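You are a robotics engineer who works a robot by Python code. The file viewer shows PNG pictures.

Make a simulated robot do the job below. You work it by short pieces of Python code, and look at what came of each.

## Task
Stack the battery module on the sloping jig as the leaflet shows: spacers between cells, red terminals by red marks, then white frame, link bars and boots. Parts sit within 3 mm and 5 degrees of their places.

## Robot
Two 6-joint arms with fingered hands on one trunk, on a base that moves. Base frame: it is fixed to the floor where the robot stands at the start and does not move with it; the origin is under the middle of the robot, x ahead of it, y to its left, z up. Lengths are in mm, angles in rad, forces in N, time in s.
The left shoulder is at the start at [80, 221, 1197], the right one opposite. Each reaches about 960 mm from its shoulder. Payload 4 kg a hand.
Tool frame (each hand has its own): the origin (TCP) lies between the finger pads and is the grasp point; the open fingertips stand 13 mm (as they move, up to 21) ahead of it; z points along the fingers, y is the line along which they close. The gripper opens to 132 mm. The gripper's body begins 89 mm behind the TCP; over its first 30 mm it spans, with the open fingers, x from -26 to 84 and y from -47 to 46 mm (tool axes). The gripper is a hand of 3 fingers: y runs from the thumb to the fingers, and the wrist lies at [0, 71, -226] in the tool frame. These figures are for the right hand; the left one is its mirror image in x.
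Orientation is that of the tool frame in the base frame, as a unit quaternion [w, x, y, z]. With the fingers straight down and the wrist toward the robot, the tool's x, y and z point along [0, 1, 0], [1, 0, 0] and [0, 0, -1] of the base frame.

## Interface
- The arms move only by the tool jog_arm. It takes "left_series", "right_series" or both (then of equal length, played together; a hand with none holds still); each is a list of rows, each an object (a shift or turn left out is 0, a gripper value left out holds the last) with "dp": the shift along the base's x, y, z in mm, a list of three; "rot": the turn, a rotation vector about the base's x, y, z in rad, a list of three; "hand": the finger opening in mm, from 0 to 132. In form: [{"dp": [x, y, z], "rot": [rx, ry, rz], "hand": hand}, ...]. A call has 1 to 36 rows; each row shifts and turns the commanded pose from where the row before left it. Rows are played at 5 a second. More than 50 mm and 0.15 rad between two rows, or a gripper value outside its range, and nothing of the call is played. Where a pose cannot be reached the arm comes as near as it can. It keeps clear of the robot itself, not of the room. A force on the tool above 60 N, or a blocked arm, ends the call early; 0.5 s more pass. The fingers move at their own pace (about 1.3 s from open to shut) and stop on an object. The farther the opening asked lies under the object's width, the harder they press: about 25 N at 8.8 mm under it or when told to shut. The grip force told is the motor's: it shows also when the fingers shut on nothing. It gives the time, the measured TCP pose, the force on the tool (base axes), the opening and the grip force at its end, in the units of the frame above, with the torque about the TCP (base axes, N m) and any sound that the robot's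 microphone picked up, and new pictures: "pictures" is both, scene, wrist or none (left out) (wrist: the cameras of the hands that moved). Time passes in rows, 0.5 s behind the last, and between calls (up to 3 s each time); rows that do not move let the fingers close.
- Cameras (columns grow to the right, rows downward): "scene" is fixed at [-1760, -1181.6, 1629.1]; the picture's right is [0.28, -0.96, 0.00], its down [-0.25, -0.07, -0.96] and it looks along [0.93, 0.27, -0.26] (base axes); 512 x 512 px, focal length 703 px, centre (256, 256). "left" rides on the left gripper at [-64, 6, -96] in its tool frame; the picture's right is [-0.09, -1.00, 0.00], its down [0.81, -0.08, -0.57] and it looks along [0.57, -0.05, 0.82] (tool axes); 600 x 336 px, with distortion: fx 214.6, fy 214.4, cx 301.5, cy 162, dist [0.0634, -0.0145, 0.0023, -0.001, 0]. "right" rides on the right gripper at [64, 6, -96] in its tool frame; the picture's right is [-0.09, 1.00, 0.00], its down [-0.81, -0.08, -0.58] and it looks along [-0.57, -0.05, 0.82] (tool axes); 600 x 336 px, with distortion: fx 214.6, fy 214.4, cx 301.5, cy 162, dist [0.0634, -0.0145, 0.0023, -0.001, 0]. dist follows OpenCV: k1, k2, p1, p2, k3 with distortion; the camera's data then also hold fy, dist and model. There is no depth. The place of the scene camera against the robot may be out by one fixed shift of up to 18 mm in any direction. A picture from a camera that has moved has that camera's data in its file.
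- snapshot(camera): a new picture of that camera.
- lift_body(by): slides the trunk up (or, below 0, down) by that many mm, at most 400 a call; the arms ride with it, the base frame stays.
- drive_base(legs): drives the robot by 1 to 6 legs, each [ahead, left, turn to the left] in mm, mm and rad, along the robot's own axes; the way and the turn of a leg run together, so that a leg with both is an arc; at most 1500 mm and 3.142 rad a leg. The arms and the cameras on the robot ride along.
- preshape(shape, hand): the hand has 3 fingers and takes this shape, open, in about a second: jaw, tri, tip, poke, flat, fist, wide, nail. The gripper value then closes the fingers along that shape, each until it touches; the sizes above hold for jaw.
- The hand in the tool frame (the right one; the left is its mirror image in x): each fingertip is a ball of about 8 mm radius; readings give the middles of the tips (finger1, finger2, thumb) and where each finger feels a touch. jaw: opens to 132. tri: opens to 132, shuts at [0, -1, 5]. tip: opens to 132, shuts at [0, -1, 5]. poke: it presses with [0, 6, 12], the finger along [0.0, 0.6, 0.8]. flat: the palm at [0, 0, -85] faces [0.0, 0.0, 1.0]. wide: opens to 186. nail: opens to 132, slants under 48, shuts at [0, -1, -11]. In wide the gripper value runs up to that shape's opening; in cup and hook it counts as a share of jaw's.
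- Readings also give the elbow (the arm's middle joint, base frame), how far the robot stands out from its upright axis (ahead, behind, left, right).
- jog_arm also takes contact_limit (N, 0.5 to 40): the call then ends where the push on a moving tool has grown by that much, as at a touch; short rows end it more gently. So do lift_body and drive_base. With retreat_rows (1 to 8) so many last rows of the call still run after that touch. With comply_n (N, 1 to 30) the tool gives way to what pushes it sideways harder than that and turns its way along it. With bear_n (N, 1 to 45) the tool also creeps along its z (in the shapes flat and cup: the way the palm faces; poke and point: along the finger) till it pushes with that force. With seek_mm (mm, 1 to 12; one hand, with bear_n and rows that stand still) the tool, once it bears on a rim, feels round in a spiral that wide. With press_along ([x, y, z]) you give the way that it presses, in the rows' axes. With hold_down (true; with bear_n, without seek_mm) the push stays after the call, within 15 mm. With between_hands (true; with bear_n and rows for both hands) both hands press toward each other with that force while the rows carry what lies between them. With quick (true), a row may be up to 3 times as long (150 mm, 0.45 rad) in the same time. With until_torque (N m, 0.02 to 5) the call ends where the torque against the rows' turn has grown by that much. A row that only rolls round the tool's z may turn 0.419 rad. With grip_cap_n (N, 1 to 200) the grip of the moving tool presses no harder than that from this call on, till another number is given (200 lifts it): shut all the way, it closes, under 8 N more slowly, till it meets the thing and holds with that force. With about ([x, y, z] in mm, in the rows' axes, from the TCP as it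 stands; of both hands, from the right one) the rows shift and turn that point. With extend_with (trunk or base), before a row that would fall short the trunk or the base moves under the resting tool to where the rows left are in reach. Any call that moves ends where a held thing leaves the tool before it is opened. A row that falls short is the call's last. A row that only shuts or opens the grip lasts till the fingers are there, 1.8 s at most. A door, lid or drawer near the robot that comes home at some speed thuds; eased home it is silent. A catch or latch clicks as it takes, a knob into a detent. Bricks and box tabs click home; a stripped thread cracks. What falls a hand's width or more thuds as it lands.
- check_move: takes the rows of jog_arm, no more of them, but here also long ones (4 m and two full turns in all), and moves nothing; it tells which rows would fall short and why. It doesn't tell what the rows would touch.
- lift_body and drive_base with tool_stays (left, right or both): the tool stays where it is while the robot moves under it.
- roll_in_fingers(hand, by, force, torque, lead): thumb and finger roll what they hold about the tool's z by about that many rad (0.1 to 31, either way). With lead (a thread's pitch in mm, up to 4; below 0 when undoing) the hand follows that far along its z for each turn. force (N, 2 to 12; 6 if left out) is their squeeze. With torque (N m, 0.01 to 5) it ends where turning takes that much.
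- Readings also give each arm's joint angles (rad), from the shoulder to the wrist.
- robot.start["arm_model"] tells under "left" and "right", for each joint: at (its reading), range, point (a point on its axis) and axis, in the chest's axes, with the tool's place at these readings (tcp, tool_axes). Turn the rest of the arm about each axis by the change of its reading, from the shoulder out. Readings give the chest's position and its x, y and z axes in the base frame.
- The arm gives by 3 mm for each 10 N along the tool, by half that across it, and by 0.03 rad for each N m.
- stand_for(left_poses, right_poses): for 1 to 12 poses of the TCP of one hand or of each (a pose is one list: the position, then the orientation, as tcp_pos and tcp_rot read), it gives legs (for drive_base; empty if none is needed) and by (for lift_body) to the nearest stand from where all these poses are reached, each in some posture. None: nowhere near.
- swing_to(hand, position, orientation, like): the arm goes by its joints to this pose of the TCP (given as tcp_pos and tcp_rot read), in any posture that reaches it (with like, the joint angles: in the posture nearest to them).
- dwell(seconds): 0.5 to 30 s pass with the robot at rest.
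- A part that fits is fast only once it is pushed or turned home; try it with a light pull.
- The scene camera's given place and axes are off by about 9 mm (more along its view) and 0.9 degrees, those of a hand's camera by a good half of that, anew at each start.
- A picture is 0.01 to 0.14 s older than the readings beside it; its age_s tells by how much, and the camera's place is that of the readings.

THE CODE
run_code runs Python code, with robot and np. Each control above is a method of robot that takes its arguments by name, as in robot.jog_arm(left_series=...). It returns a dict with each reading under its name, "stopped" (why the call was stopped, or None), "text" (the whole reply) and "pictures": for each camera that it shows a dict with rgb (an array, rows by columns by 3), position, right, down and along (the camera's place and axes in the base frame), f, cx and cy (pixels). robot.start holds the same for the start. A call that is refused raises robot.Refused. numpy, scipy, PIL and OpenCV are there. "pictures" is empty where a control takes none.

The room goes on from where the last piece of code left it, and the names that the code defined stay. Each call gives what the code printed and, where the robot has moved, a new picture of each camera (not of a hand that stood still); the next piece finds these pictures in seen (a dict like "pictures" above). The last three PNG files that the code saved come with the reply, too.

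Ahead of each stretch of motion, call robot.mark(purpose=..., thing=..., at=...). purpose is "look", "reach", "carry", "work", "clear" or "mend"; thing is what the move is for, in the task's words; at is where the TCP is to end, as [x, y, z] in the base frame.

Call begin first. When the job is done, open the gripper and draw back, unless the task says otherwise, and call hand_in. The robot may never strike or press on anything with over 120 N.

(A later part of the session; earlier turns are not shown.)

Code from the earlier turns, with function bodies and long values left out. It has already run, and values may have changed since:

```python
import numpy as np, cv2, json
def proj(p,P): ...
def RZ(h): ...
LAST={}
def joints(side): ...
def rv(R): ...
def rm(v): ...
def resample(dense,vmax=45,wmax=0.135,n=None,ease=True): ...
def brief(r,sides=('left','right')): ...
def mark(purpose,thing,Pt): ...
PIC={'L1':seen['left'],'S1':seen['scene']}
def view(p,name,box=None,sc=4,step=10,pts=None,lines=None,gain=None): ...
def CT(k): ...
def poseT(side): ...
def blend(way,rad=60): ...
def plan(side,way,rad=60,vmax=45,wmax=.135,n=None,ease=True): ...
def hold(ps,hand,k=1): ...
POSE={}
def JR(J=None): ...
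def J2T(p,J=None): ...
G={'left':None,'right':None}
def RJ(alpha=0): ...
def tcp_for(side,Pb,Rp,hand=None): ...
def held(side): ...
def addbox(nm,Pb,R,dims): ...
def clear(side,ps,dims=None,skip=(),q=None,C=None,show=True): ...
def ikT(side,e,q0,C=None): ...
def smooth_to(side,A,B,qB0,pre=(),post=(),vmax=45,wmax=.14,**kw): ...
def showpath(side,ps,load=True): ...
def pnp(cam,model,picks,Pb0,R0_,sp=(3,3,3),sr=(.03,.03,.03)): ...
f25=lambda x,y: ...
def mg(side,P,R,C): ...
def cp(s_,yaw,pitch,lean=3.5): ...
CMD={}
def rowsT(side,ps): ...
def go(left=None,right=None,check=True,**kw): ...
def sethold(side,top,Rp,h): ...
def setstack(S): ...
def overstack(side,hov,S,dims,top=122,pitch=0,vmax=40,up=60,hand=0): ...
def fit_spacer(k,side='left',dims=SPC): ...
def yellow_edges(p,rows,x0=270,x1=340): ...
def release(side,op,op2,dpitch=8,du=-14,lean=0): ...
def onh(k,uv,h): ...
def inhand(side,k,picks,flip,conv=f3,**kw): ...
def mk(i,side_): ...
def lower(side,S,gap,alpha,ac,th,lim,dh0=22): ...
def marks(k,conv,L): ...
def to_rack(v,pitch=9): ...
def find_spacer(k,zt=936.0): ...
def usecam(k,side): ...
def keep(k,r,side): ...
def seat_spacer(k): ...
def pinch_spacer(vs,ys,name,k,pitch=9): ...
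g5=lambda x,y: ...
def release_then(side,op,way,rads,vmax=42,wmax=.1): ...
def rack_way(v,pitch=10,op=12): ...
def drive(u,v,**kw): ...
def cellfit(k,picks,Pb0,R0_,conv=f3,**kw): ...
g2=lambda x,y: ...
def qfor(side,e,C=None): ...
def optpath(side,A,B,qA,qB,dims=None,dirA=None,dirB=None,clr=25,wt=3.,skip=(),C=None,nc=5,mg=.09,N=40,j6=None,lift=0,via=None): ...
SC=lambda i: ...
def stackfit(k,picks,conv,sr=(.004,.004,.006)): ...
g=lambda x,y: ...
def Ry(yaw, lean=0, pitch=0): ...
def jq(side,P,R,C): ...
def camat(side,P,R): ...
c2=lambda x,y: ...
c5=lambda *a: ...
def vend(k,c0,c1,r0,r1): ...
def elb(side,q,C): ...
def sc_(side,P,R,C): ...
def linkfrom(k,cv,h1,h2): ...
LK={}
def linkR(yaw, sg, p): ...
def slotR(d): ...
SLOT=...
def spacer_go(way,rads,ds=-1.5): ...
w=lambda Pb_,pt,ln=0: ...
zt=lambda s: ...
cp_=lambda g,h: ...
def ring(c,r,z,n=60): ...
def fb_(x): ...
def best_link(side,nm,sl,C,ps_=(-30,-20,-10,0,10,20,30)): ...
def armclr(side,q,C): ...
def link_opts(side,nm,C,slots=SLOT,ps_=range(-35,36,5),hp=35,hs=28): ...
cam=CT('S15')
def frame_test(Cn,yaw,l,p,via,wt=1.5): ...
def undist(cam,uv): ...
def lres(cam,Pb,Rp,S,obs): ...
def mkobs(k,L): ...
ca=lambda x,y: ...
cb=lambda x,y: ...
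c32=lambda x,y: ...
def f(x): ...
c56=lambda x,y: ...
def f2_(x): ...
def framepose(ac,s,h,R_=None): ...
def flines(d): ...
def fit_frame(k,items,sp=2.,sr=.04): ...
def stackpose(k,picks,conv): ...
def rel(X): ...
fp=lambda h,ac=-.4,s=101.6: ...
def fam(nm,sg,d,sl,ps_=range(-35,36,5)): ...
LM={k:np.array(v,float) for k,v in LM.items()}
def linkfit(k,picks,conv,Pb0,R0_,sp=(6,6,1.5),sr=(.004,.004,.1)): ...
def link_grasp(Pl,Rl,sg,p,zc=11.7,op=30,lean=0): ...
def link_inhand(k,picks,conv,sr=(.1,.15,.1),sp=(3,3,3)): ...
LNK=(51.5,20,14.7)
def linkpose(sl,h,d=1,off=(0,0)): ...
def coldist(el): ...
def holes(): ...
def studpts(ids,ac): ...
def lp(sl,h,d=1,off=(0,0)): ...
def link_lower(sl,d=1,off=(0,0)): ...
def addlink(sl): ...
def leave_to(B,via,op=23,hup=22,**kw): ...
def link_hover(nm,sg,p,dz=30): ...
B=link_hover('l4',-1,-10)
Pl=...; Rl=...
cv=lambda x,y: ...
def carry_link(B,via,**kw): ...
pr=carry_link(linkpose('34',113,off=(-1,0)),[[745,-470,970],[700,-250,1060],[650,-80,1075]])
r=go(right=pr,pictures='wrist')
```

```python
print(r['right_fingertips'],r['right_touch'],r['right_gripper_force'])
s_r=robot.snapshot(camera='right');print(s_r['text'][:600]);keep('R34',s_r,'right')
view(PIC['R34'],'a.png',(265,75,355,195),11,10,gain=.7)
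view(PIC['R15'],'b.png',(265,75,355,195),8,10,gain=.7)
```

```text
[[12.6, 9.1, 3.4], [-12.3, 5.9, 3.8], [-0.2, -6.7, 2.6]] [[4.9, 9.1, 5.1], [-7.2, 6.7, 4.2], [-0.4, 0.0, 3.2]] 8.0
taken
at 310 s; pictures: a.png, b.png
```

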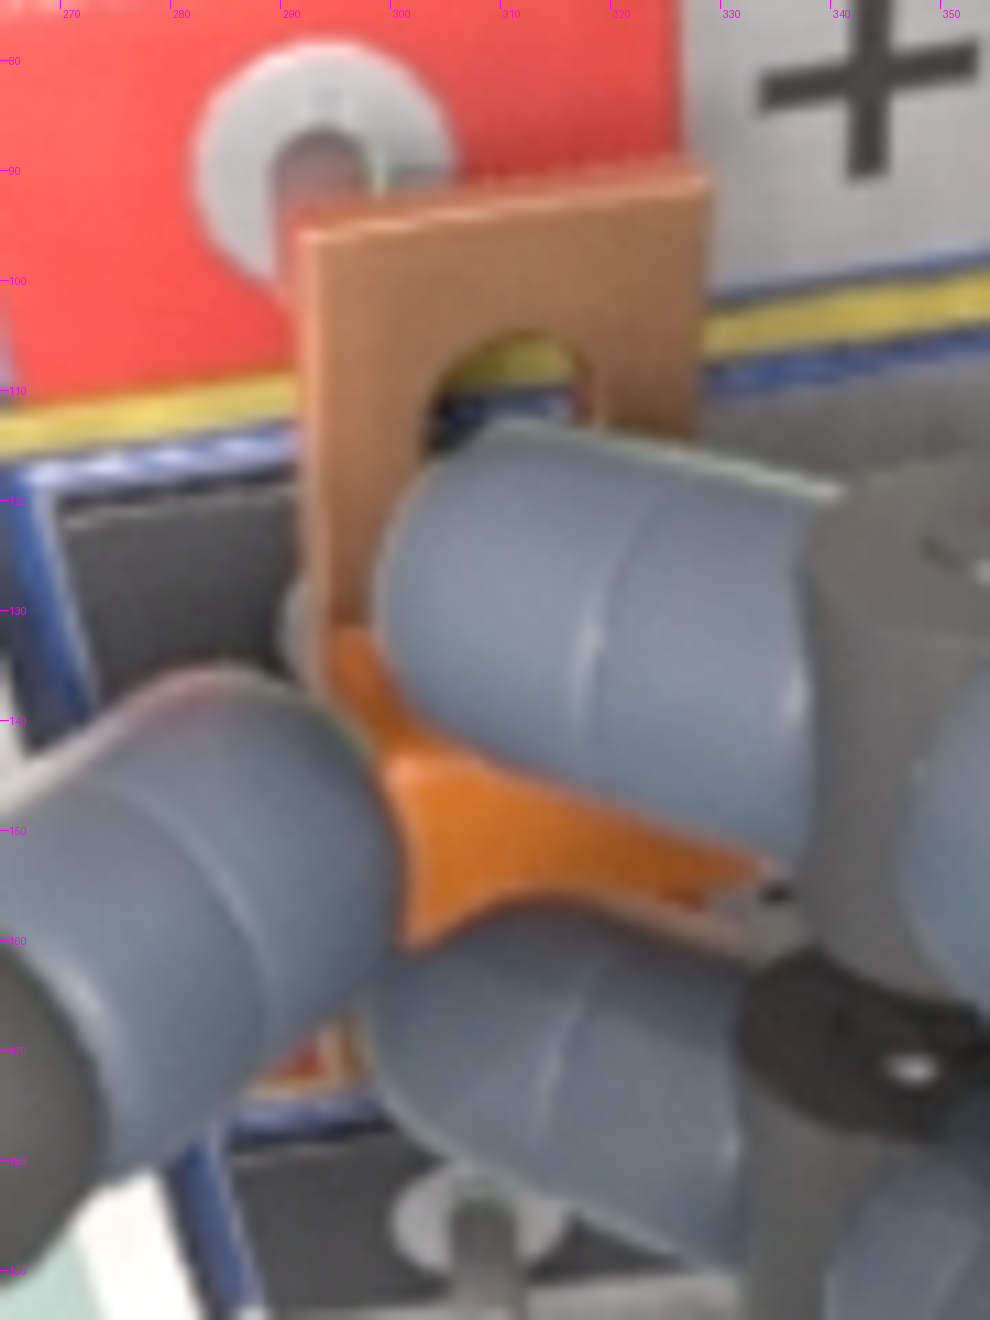

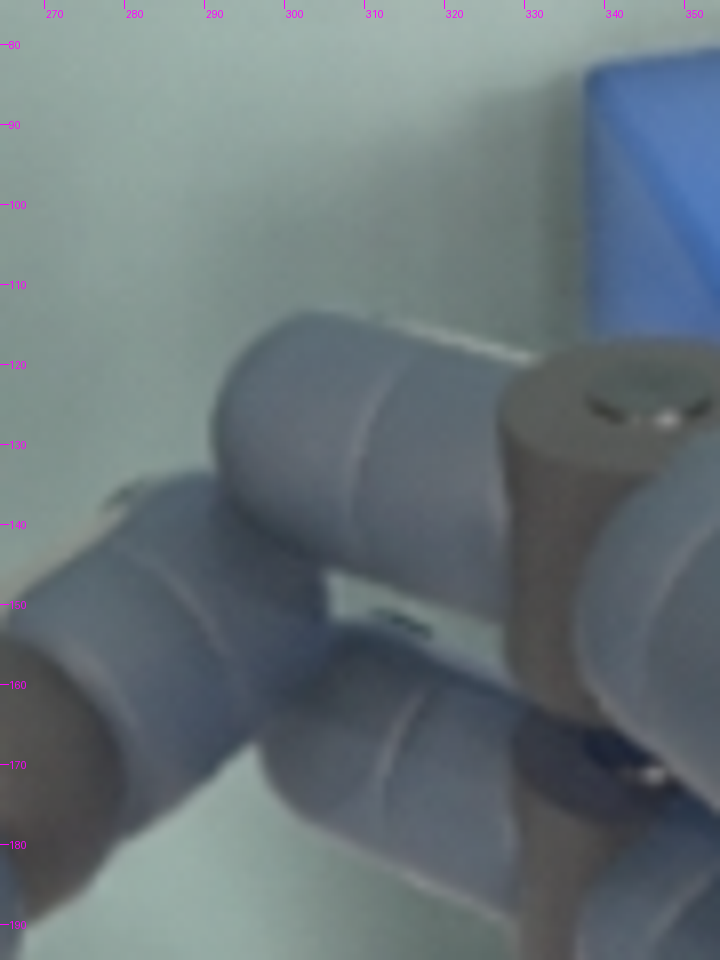

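```python
cv=lambda x,y:(x/11+264.5,y/11+74.5)
G0=G['right'];G['right']=(G0[0]+[0,6,0],G0[1])
link_inhand('R34',{'c+l':(308,236),'c+r':(714,182),'t+l':(388,764),'t-l':(405,948),'b+l':(330,630),'c-l':(345,1082)},cv,sr=(.3,.15,.15),sp=(3,4,3))
cv5=lambda x,y:(x/5+219.5,y/5-.5)
PS,RS=stackpose('R33',{'5minus':(578,108),'4plus':(621,408),'4pr':(372,450),'4minus':(1080,334),'4pb':(1324,305),'3pr':(1205,546),'2pb':(1120,719),'1pb':(442,930),'4rir':(530,325)},cv5)
holes();b,A=G['right']
print('tips in link frame',[((np.array(t)-b)@A).round(1).tolist() for t in r['right_fingertips']],'touch',[((np.array(t)-b)@A).round(1).tolist() for t in r['right_touch']])
Pb,Rp=held('right');a=np.linspace(0,2*np.pi,16)
view(PIC['R34'],'a.png',(265,75,355,195),11,10,gain=.7,pts=proj(CT('R34'),Pb+np.r_[np.array(list(LM.values())),np.c_[15+4.45*np.cos(a),4.45*np.sin(a),a*0+2.5]]@Rp.T))
```

```text
pnp shift [-3.53  2.24 -2.67] rot deg [13.3   4.79 -6.19] rms px 0.38
in tool [ 0.02  6.31 20.31] long axis [ 0.99  0.06 -0.08] normal [-0.09  0.28 -0.96]
pnp shift [-0.81 -0.06  3.03] rot deg [0.06 0.37 0.43] rms px 0.34
holes (bottom) [[45.0, 111.5, 18.3], [48.0, 81.8, 21.1]] link roll/pitch/yaw [13.4  4.6 -6.4]
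tips in link frame [[14.0, 2.5, 15.8], [-11.0, 4.6, 16.8], [0.4, 17.4, 13.4]] touch [[6.2, 1.8, 14.9], [-5.9, 3.9, 16.2], [0.6, 10.8, 14.7]]
at 310 s; pictures: a.png
```

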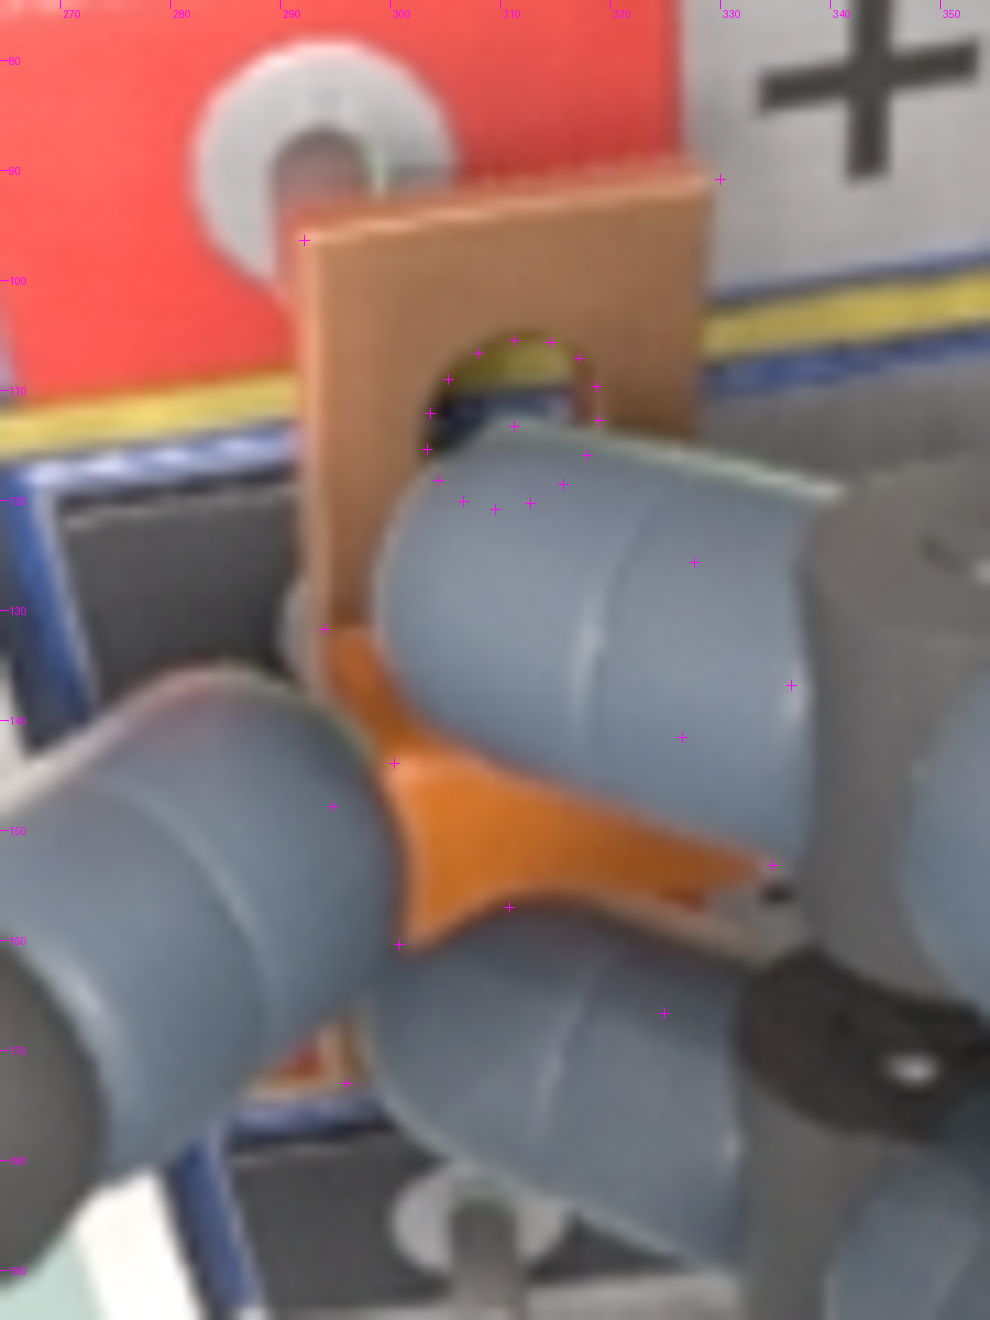

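```python
CMD.pop('right',None);Pb,Rp=held('right');Rt=RS@RJ().T@slotR(1);e=rv(Rt.T@Rp);Rt2=Rt@rm([e[0]*.45,0,0])
tg=tcp_for('right',PS+RS@[52.5,-SLOT['34'][1],19.5],Rt2,0);P,R=poseT('right')
pr=plan('right',[(P+JR()@[0,0,3],R,0),tg],2,6,.07,ease=False);_=clear('right',pr,LNK)
mark('mend','link bar',tg[0])
r=go(right=pr,pictures='wrist');keep('R35',r,'right');print(r['right_fingertips']);view(PIC['R35'],'a.png',(265,75,355,195),10,10,gain=.7);view(PIC['R35'],'b.png',(220,0,520,220),5,10,gain=.8)
```

```text
right rows 4 worst margin (np.float64(0.22), 3) maxerr 0.0 q end [-1.19 -0.3   0.    2.12 -0.57 -1.79 -2.21] elbow [ 490. -265. 1214.] min elbow z 1214
h17:studs p7:studs m0.24 | h17:studs p7:studs m0.24 | h16:studs p7:studs m0.23 | h16:studs p7:studs m0.22
right T [ 642.3   -8.9 1032. ] z [-0.184, -0.269, -0.945] y [-0.981, -0.009, 0.193] F [-0.3 -0.4 -0.2] open 2.9 grip 7.8 q [-1.2  -0.31  0.    2.12 -0.57 -1.78 -2.19] touch [[5.3, 7.5, 4.2], [-6.7, 7.4, 3.8], [0.7, 0.9, 4.1]]
t 312.5 base [366.5, -242.7, -0.65] chest [364.8, -246.1, 1582.8] stopped None
  >> right joints allow a turn about the tool's z of: [0.349, -0.698]
  >> stops so far: 1
  err right [ 0.6 -1.3 -0.9] [ 0.16 -0.04  0.04]
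[[11.7, 7.8, 4.1], [-12.3, 5.9, 3.8], [0.4, -6.2, 2.2]]
at 312 s; pictures: scene, right, a.png, b.png
```

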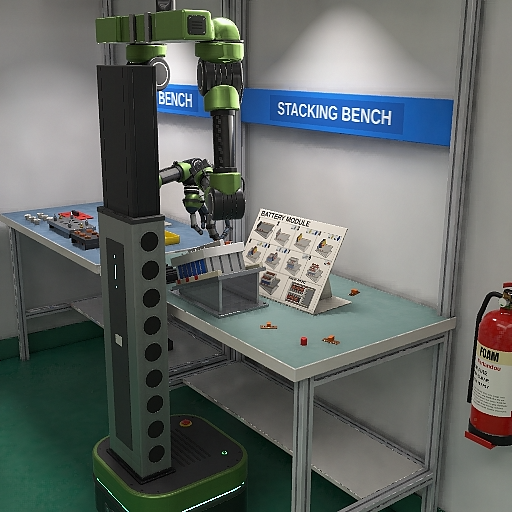

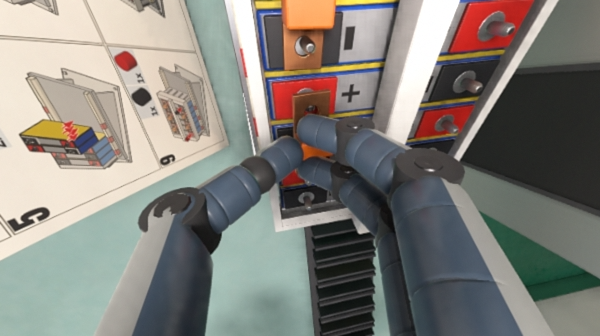

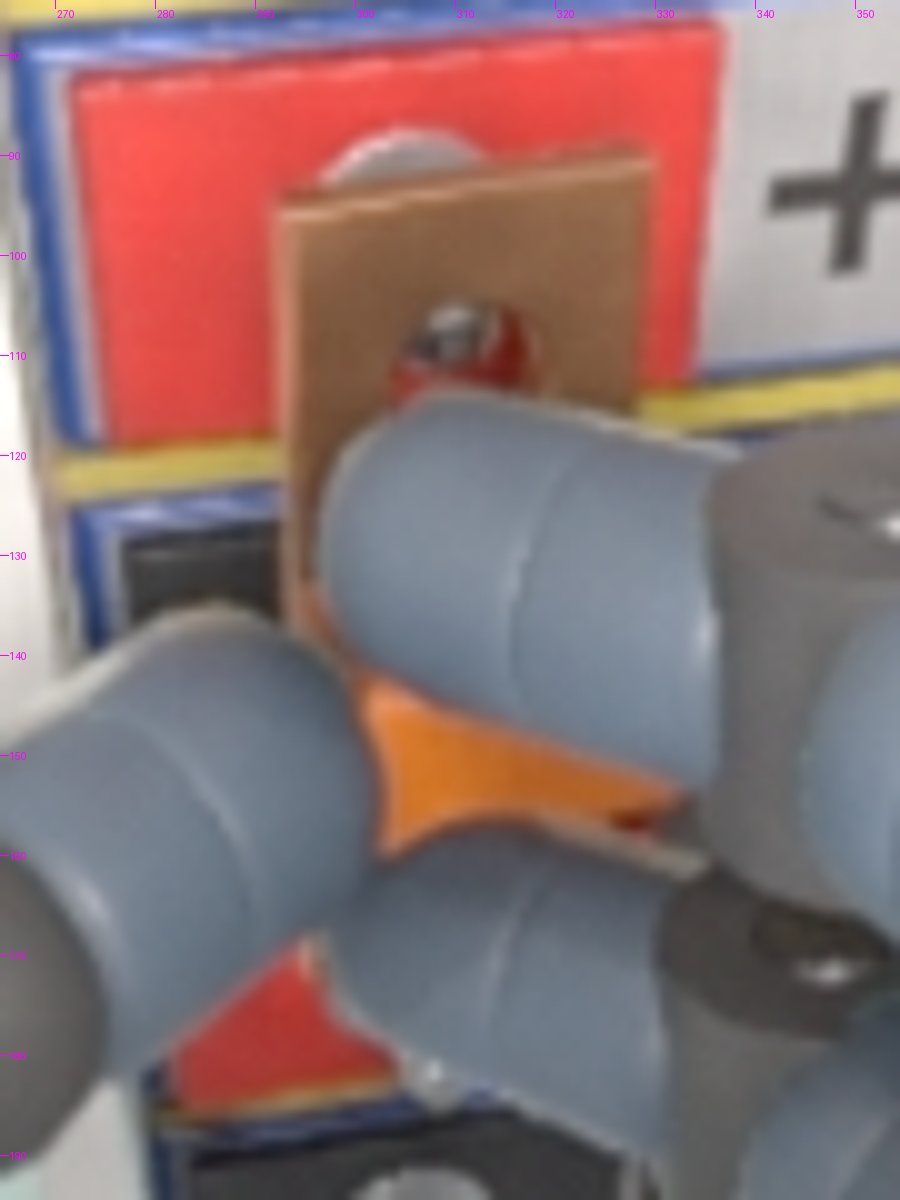

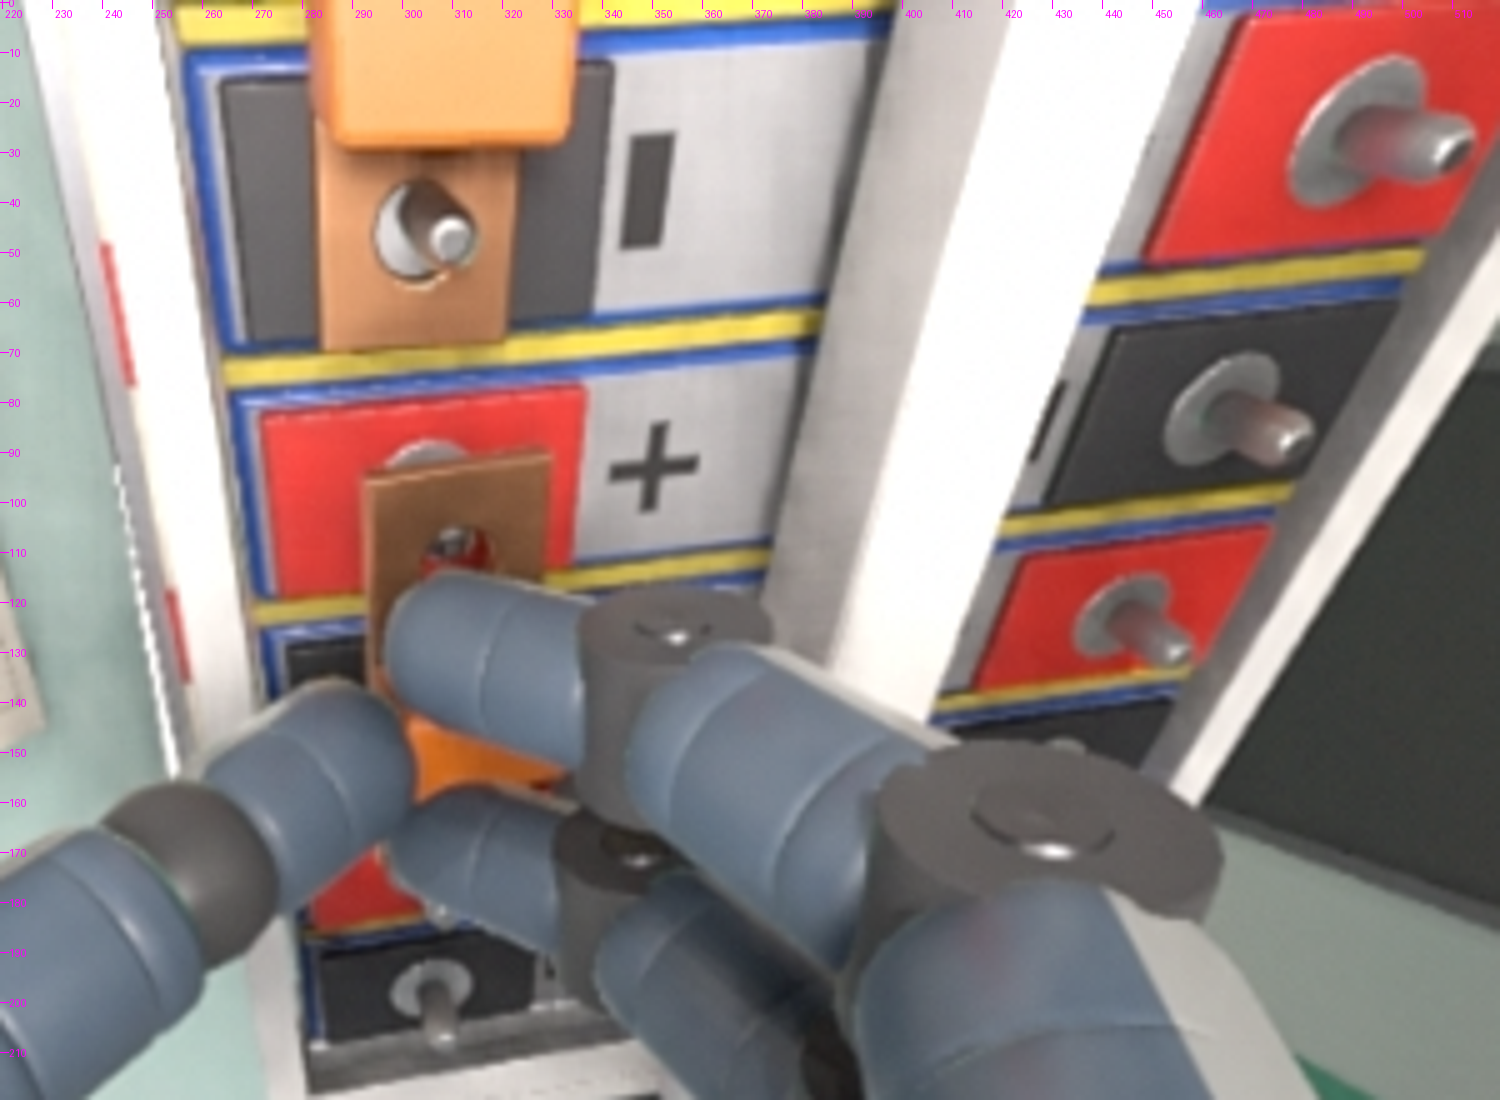

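```python
import inspect
r=robot.snapshot(camera='right')
keep('R36',r,'right')
view(PIC['R36'],'a.png',(220,0,500,220),5,20)
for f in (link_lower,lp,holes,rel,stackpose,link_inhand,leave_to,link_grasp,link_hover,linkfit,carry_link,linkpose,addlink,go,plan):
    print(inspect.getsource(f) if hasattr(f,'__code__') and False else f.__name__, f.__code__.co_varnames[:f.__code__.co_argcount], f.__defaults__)
print(r['text'][:1500])
```

```text
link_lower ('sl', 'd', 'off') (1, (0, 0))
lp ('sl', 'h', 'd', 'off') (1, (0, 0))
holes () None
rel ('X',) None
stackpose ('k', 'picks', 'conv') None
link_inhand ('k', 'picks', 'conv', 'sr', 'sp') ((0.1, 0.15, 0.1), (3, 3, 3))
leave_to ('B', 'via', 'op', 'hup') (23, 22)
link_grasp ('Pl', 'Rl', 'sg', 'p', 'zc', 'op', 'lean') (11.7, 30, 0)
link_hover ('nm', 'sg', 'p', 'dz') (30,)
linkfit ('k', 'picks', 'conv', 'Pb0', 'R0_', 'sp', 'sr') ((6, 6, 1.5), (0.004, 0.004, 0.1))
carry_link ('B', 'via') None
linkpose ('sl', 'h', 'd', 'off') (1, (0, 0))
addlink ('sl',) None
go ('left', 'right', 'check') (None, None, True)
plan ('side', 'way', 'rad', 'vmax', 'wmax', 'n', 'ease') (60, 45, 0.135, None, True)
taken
at 312 s; pictures: a.png
```

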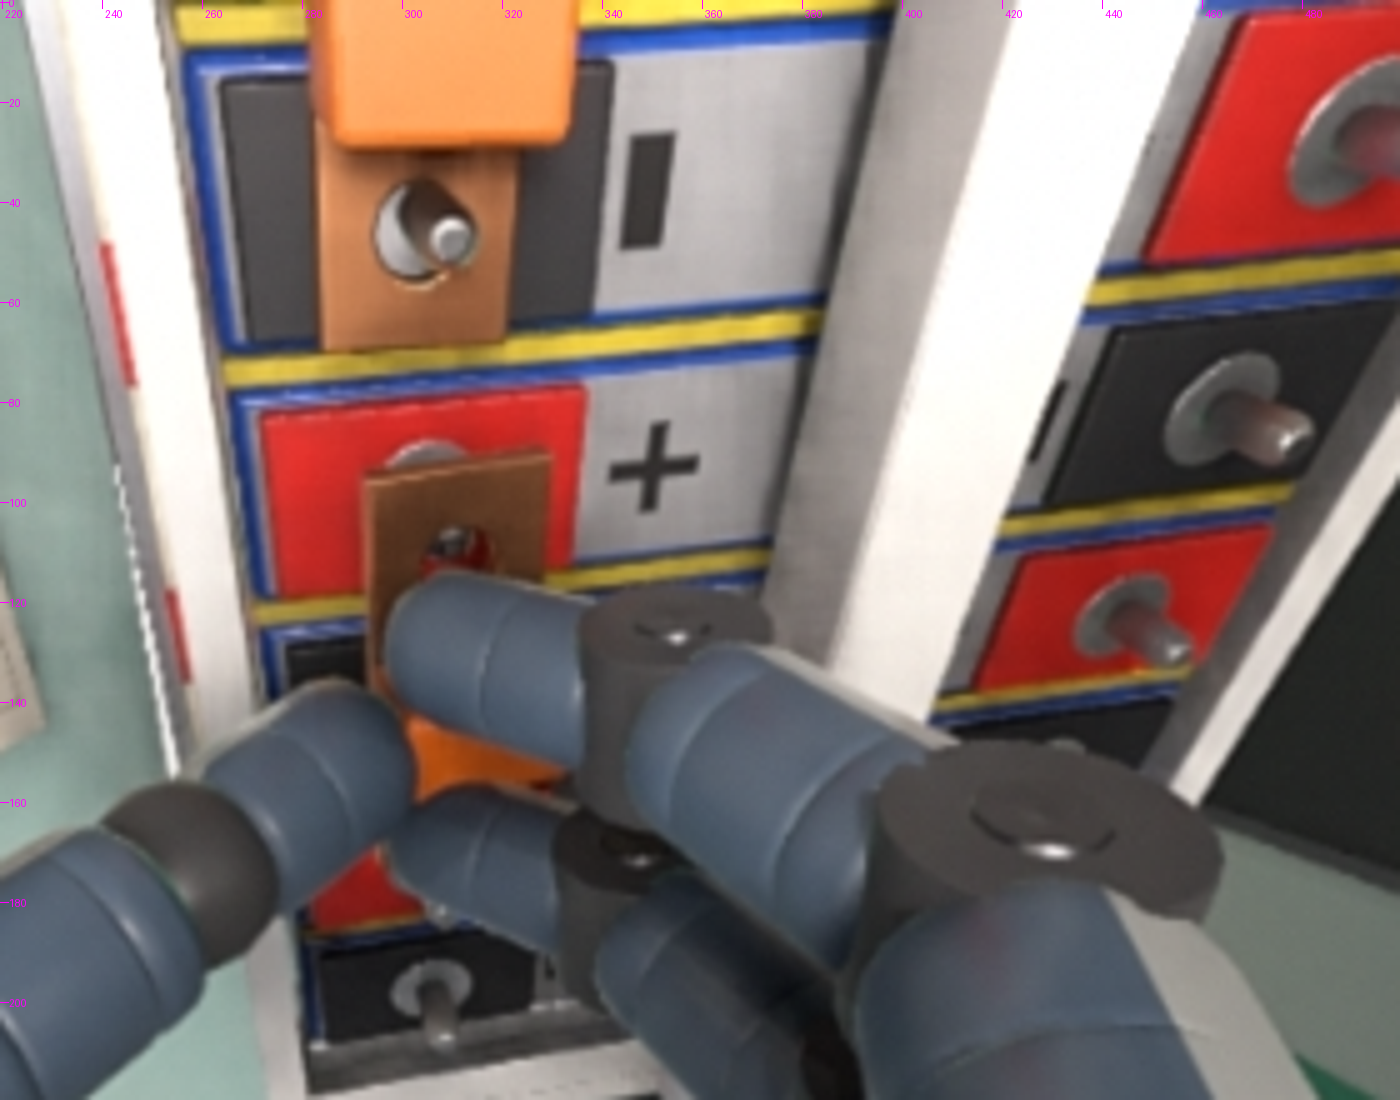

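```python
conv=lambda x,y:(x/10+264.5,y/10+74.5)
try:
    link_inhand('R35',{'c+l':(278,214),'c+r':(652,163),'t+l':(368,682),'t-l':(382,857),'b+l':(300,585)},conv)
except Exception as e: print('E',e)
conv2=lambda x,y:(x/5+219.5,y/5-.5)
try:
    PS,RS=stackpose('R35',{'5minus':(648,190),'4plus':(654,467),'5pr':(1357,132),'4pb':(1222,409),'3pr':(1122,617),'1pb':(431,988),'4rir':(586,385)},conv2)
except Exception as e: print('E',e)
print(holes())
print(SLOT, [SC(i) for i in range(1,7)])
print(G['right'])
print(CMD.keys())
import dis
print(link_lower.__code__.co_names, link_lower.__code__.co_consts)
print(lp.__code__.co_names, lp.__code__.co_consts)
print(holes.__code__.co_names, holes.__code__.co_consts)
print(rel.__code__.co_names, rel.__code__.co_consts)
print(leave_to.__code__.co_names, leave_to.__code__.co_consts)
```

```text
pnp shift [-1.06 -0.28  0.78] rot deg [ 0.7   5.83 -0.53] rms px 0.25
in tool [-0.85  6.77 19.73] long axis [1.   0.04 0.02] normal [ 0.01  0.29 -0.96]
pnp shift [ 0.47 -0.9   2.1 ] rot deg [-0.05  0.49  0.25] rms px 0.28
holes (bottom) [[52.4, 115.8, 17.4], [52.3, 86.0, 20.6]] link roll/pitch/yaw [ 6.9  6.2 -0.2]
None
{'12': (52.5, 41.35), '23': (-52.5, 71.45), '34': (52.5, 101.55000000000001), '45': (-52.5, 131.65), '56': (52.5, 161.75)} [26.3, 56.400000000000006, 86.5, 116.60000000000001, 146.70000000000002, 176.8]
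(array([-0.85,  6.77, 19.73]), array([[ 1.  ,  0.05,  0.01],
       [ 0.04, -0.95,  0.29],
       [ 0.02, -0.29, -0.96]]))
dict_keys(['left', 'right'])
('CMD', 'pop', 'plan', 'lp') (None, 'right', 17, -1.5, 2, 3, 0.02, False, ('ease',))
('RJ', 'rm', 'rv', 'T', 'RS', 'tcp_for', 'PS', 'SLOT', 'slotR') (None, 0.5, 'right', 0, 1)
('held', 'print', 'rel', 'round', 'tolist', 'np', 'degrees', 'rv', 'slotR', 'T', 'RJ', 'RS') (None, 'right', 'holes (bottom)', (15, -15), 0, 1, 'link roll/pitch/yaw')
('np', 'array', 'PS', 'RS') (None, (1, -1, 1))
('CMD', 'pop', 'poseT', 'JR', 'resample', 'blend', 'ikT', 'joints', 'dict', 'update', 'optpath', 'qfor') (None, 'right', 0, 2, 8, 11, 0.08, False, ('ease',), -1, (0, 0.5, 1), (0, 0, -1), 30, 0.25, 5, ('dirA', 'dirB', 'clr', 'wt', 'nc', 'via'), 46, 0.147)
at 312 s; pictures: none, as the robot has not moved
```

```python
CMD.pop('right',None)
P,R=poseT('right')
print(P)
n=RS[:,2]; sdir=RS[:,1]
print(RS)
d=rel(PS+RS@np.array([0,10,0.]))-rel(PS); print(d)
sd=RS[:,1]*np.sign(d[1])
B=P-n*12.5+sd*0.5
mark('carry','link bar 3-4',B)
rows=plan('right',[(P-n*4+sd*0.5,R),(B,R)],2,2.5,0.02,ease=False)
print(rows)
r=go(right=rows,contact_limit=4,pictures='wrist')
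brief(r)
keep('R37',r,'right')
view(PIC['R37'],'a.png',(220,0,500,220),5,20)
```

```text
[ 643.05   -9.38 1031.39]
[[ 1.   -0.01  0.01]
 [ 0.01  0.94  0.35]
 [-0.01 -0.35  0.94]]
[ -0. -10.  -0.]
[(array([ 643.04,  -10.35, 1029.55]), array([[ 0.06, -0.98, -0.18],
       [-0.96, -0.01, -0.27],
       [ 0.26,  0.19, -0.95]]), np.float64(0.0)), (array([ 643.03,  -11.26, 1027.67]), array([[ 0.06, -0.98, -0.18],
       [-0.96, -0.01, -0.27],
       [ 0.26,  0.19, -0.95]]), np.float64(0.0)), (array([ 643.02,  -12.05, 1025.73]), array([[ 0.06, -0.98, -0.18],
       [-0.96, -0.01, -0.27],
       [ 0.26,  0.19, -0.95]]), np.float64(0.0)), (array([ 643.  ,  -12.78, 1023.78]), array([[ 0.06, -0.98, -0.18],
       [-0.96, -0.01, -0.27],
       [ 0.26,  0.19, -0.95]]), np.float64(0.0)), (array([ 642.99,  -13.52, 1021.83]), array([[ 0.06, -0.98, -0.18],
       [-0.96, -0.01, -0.27],
       [ 0.26,  0.19, -0.95]]), np.float64(0.0)), (array([ 642.98,  -14.25, 1019.87]), array([[ 0.06, -0.98, -0.18],
       [-0.96, -0.01, -0.27],
       [ 0.26,  0.19, -0.95]]), np.float64(0.0))]
right T [ 641.9  -12.9 1019.8] z [-0.184, -0.269, -0.945] y [-0.981, -0.009, 0.193] F [0.8 0.6 1.6] open 2.9 grip 8.1 q [-1.2  -0.33  0.    2.1  -0.57 -1.75 -2.18] touch [[8.9, 7.4, 6.1], [-6.8, 6.6, 2.6], [0.1, 1.2, 4.0]]
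t 314.0 base [366.5, -242.6, -0.65] chest [364.8, -246.1, 1582.9] stopped None
  >> right joints allow a turn about the tool's z of: [0.349, -0.698]
  >> stops so far: 1
  err right [-1.1  1.4 -0.1] [-0.02  0.02  0.13]
left T [750.7 269.8 998.1] z [0.371, 0.032, -0.928] y [0.801, 0.495, 0.337] F [ 0.5 -0.1 -1.6] open 25.0 grip 0.1 q [ 0.23 -0.46  0.    2.15  0.25 -1.98  0.3 ] touch None
right T [ 641.9  -12.9 1019.8] z [-0.184, -0.269, -0.945] y [-0.981, -0.009, 0.193] F [0.8 0.6 1.6] open 2.9 grip 8.1 q [-1.2  -0.33  0.    2.1  -0.57 -1.75 -2.18] touch [[8.9, 7.4, 6.1], [-6.8, 6.6, 2.6], [0.1, 1.2, 4.0]]
t 314.0 base [366.5, -242.6, -0.65] chest [364.8, -246.1, 1582.9] stopped None
  >> right joints allow a turn about the tool's z of: [0.349, -0.698]
  >> stops so far: 1
at 314 s; pictures: scene, right, a.png
```

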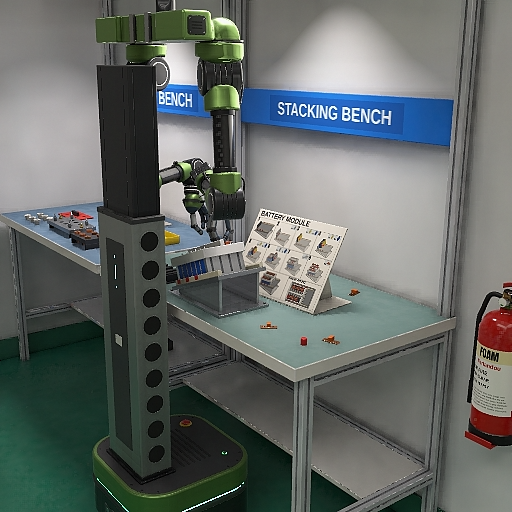

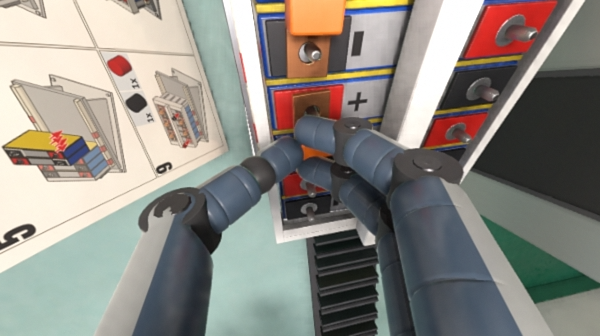

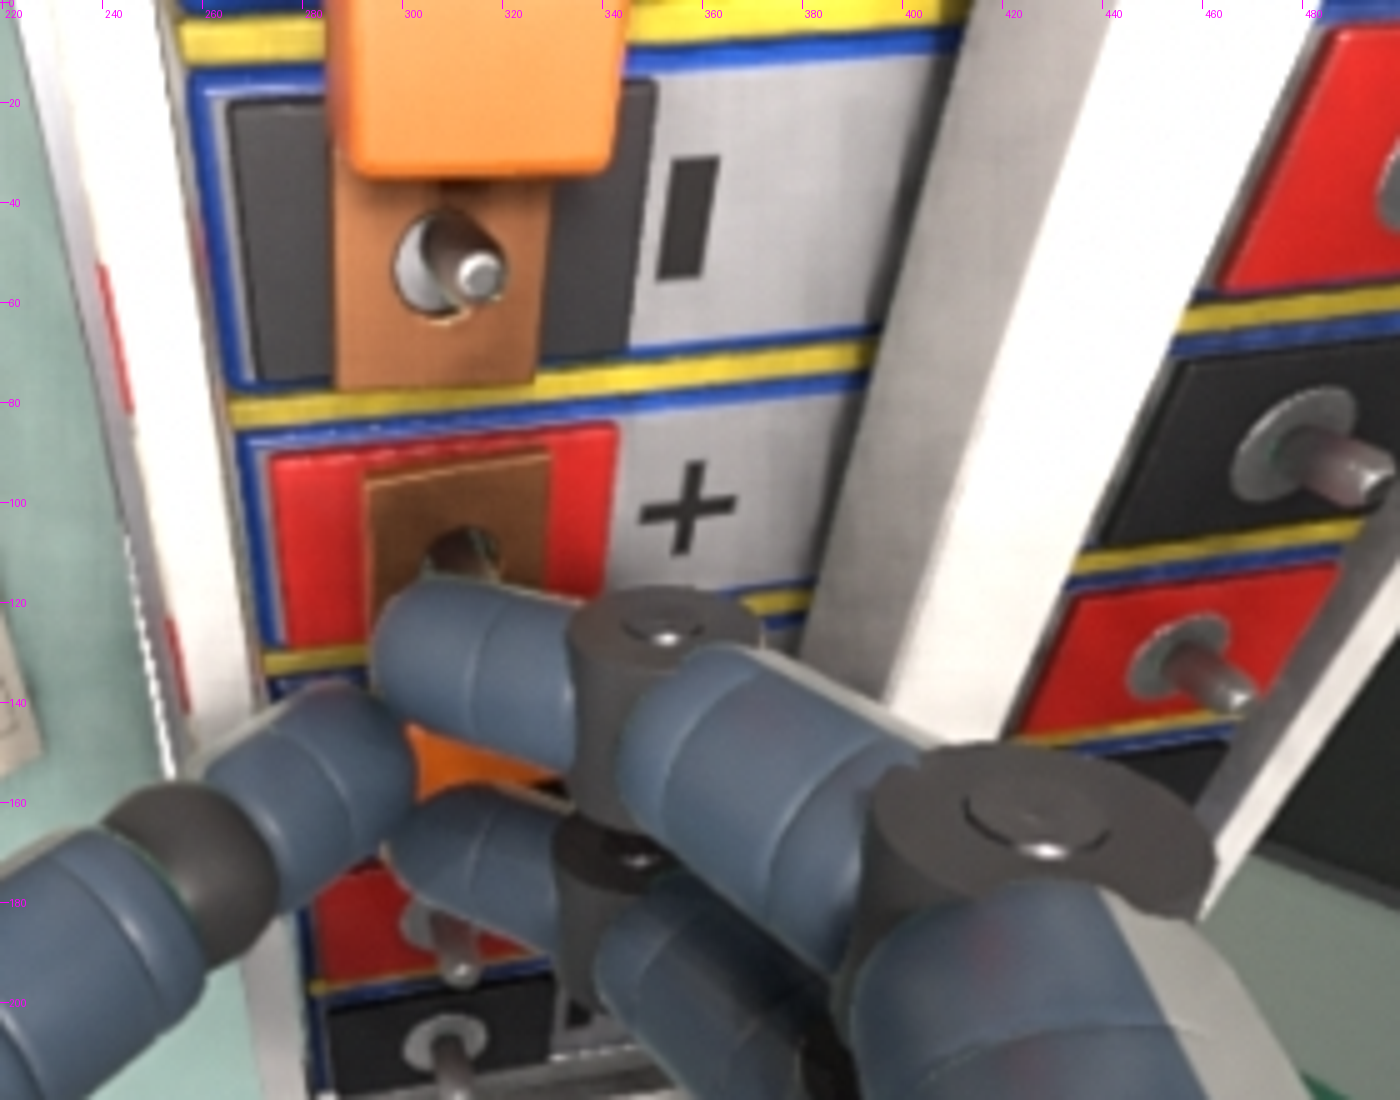

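```python
P,R=CMD['right'][0],CMD['right'][1]
mark('clear','link bar 3-4',P)
rows=[(P,R,14.),(P,R,26.),(P,R,38.)]
r=go(right=rows,pictures='wrist')
brief(r)
keep('R38',r,'right')
view(PIC['R38'],'a.png',(220,0,500,220),5,20)
```

```text
NOT MOVED: right hand would fall short: row 1, 2, 3 (row 1: the arm can't take that pose from this posture; short by 146.0 mm and 0.227 rad; another posture of the arm reaches the last pose; with extend_with the robot looks for a place from which the rows are in reach)
right fingertips at the last pose, as now bent (base frame): [[139.0, -621.0, 1021.0], [161.0, -615.0, 1013.0], [154.0, -630.0, 1016.0]]
Traceback (most recent call last):
  File "code192", line 5, in <module>
    brief(r)
    ~~~~~^^^
  File "code12", line 3, in brief
    upd(r)
    ~~~^^^
  File "code7", line 4, in upd
    for k,v in r.items():
               ^^^^^^^
AttributeError: 'NoneType' object has no attribute 'items'
at 314 s; pictures: scene
```

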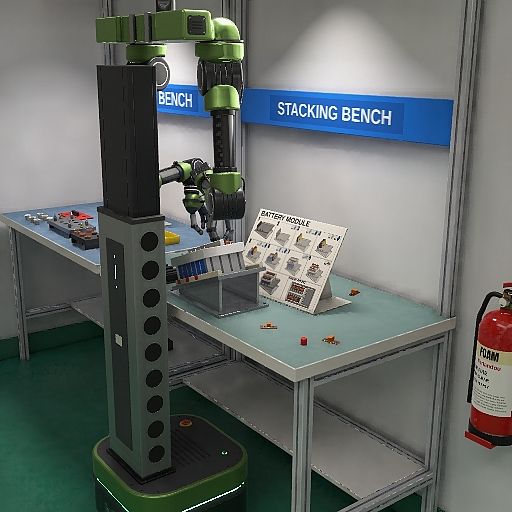

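```python
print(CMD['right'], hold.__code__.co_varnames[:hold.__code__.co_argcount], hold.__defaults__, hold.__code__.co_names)
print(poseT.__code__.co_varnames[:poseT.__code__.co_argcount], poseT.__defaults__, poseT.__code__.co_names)
P,R=poseT('right')
mark('clear','link bar 3-4',P)
r=robot.jog_arm(right_series=[{'hand':14},{'hand':26},{'hand':38}],pictures='wrist')
brief(r)
keep('R38',r,'right')
view(PIC['R38'],'a.png',(220,0,500,220),5,20)
```

```text
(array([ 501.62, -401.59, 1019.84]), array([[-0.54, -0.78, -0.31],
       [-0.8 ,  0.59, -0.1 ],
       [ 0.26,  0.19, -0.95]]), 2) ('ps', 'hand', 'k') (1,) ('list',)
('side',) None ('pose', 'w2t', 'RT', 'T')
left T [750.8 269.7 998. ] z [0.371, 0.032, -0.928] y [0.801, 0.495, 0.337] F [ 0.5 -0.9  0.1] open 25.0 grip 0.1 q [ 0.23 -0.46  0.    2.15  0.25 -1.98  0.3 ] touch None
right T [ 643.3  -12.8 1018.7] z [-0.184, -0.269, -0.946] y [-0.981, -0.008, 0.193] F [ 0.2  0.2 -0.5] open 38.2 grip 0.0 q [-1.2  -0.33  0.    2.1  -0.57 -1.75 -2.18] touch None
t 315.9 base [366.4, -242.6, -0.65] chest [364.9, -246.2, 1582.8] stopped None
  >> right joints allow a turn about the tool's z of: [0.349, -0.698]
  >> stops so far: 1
at 316 s; pictures: scene, right, a.png
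```

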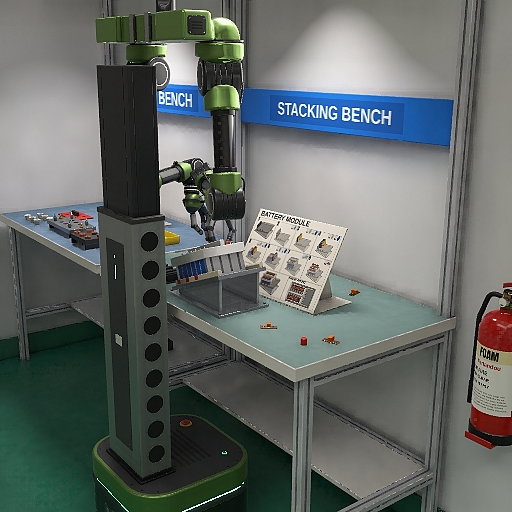

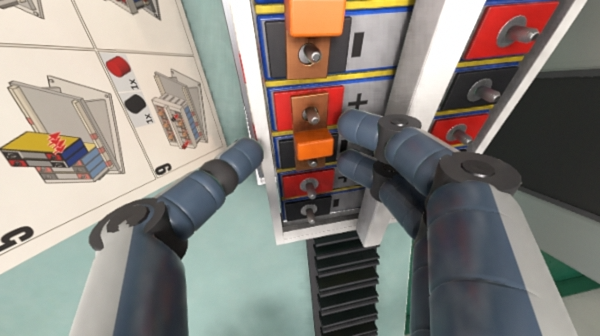

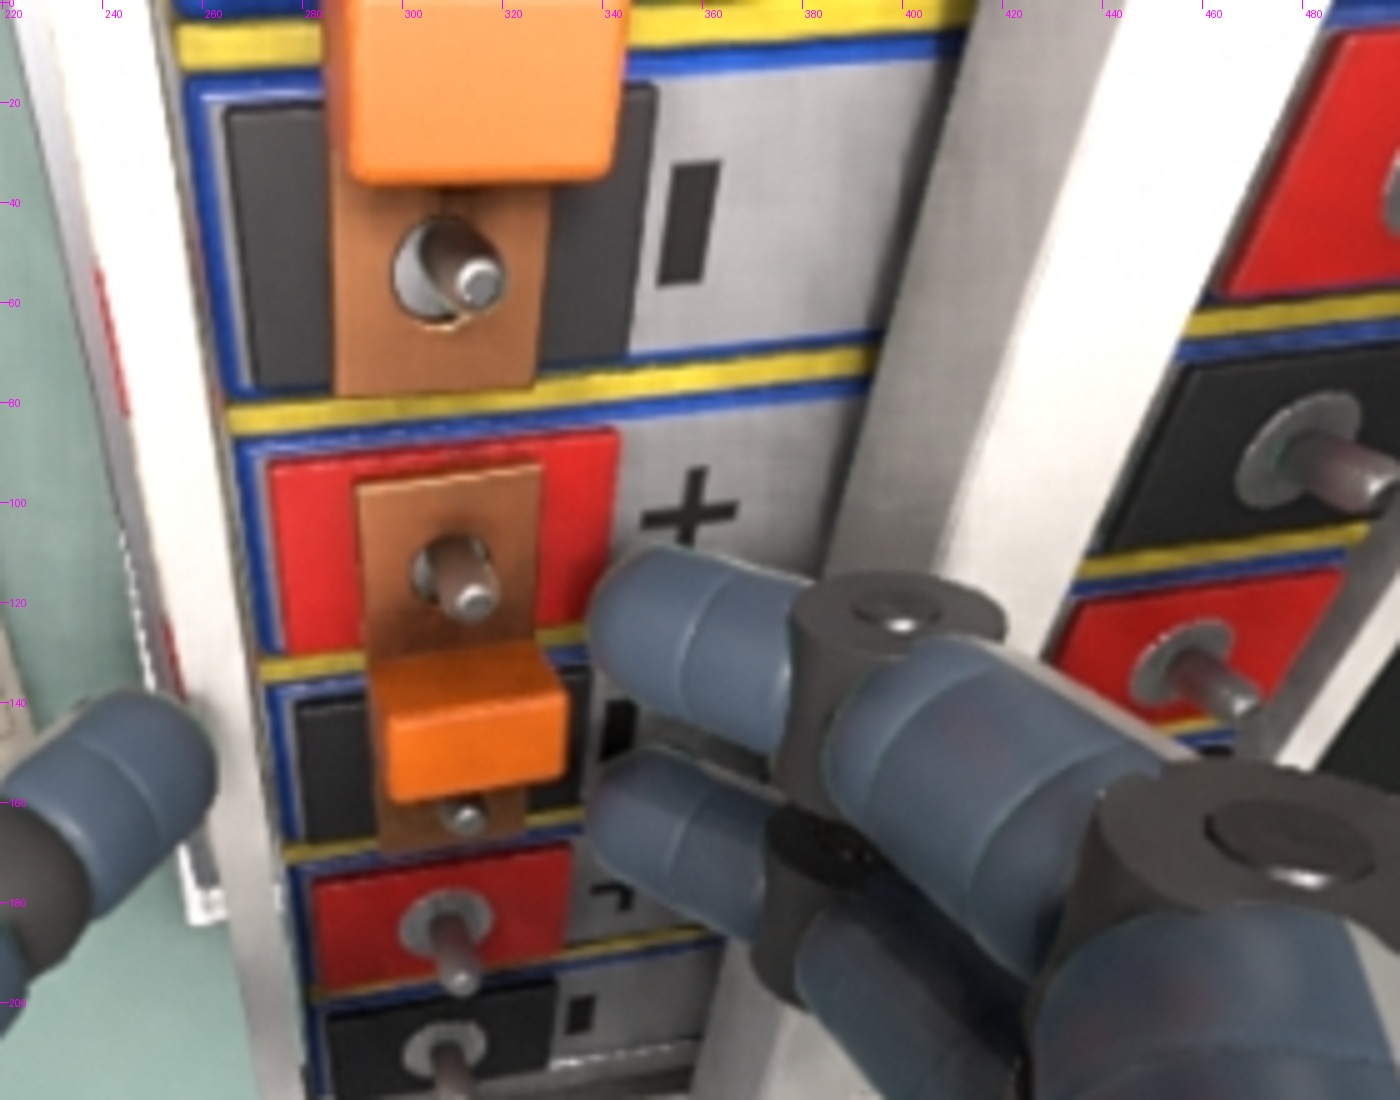

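```python
CMD['right']=(CMD['right'][0],CMD['right'][1],38.)
PS,RS=stackpose('R38',{'5minus':(686,222),'4plus':(690,510),'4pb':(1300,450),'3pr':(1183,662),'1pb':(445,1047),'4rir':(620,427)},conv2)
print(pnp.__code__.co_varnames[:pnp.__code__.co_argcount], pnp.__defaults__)
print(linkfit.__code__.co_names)
print(LM)
Pl0=PS+RS@np.array([52.5,-101.55,1.7]); 
print(slotR(1), RJ(), JR())
Rl0=RS@RJ().T@slotR(1)
out=linkfit('R38',{'c+l':(357,484),'c+r':(540,463),'t+l':(388,718),'t+r':(568,700),'t-l':(392,800),'t-r':(565,776),'c-l':(380,850)},conv2,Pl0,Rl0,sp=(4,4,4),sr=(.1,.1,.1))
print(out)
print(rel(out[0]), np.degrees(rv(Rl0.T@out[1])))
```

```text
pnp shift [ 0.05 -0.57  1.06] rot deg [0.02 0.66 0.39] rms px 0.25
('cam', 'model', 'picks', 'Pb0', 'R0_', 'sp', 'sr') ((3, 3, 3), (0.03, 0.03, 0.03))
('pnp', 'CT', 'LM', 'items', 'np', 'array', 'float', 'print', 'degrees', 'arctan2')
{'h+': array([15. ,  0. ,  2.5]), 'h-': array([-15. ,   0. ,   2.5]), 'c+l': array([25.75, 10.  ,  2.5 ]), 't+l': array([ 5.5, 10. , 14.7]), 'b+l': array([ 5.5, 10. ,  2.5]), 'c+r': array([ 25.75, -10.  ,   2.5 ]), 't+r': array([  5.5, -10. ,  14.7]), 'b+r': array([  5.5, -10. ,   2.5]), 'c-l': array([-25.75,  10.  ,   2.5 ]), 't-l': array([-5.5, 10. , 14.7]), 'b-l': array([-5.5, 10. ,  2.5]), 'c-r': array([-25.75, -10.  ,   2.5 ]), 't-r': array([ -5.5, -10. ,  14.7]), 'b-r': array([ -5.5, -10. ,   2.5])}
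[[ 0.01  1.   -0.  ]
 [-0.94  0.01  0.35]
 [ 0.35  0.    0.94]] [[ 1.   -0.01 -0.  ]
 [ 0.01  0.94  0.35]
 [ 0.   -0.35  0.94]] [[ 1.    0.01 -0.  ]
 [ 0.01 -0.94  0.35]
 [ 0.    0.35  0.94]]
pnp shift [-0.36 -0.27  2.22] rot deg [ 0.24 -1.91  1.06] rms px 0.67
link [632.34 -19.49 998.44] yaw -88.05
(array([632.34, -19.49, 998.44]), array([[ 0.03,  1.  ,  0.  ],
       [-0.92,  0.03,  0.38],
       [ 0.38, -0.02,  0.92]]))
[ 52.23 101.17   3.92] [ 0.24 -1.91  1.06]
at 316 s; pictures: none, as the robot has not moved
```

```python
def lpts(Pl,Rl): return [Pl+Rl@LM[k] for k in LM]
Pl56=PS+RS@np.array([52.5,-161.75,1.7])
view(PIC['R38'],'a.png',(270,80,370,190),10,10)
view(PIC['R38'],'b.png',(270,0,370,100),10,10)
cam=CT(PIC['R38'])
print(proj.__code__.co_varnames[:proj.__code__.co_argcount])
for hh in (1.7,3.9):
    Pl=PS+RS@np.array([52.3,-101.3,hh])
    print(hh,{k:np.round((np.array(proj(cam,Pl+Rl0@LM[k])).ravel()[:2]-np.array([269.5,79.5]))*10).tolist() for k in LM})
```

```text
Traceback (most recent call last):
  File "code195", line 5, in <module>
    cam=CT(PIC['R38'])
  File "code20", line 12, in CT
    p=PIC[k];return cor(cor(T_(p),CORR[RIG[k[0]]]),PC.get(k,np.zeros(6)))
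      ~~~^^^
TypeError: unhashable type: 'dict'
at 316 s; pictures: a.png, b.png
```

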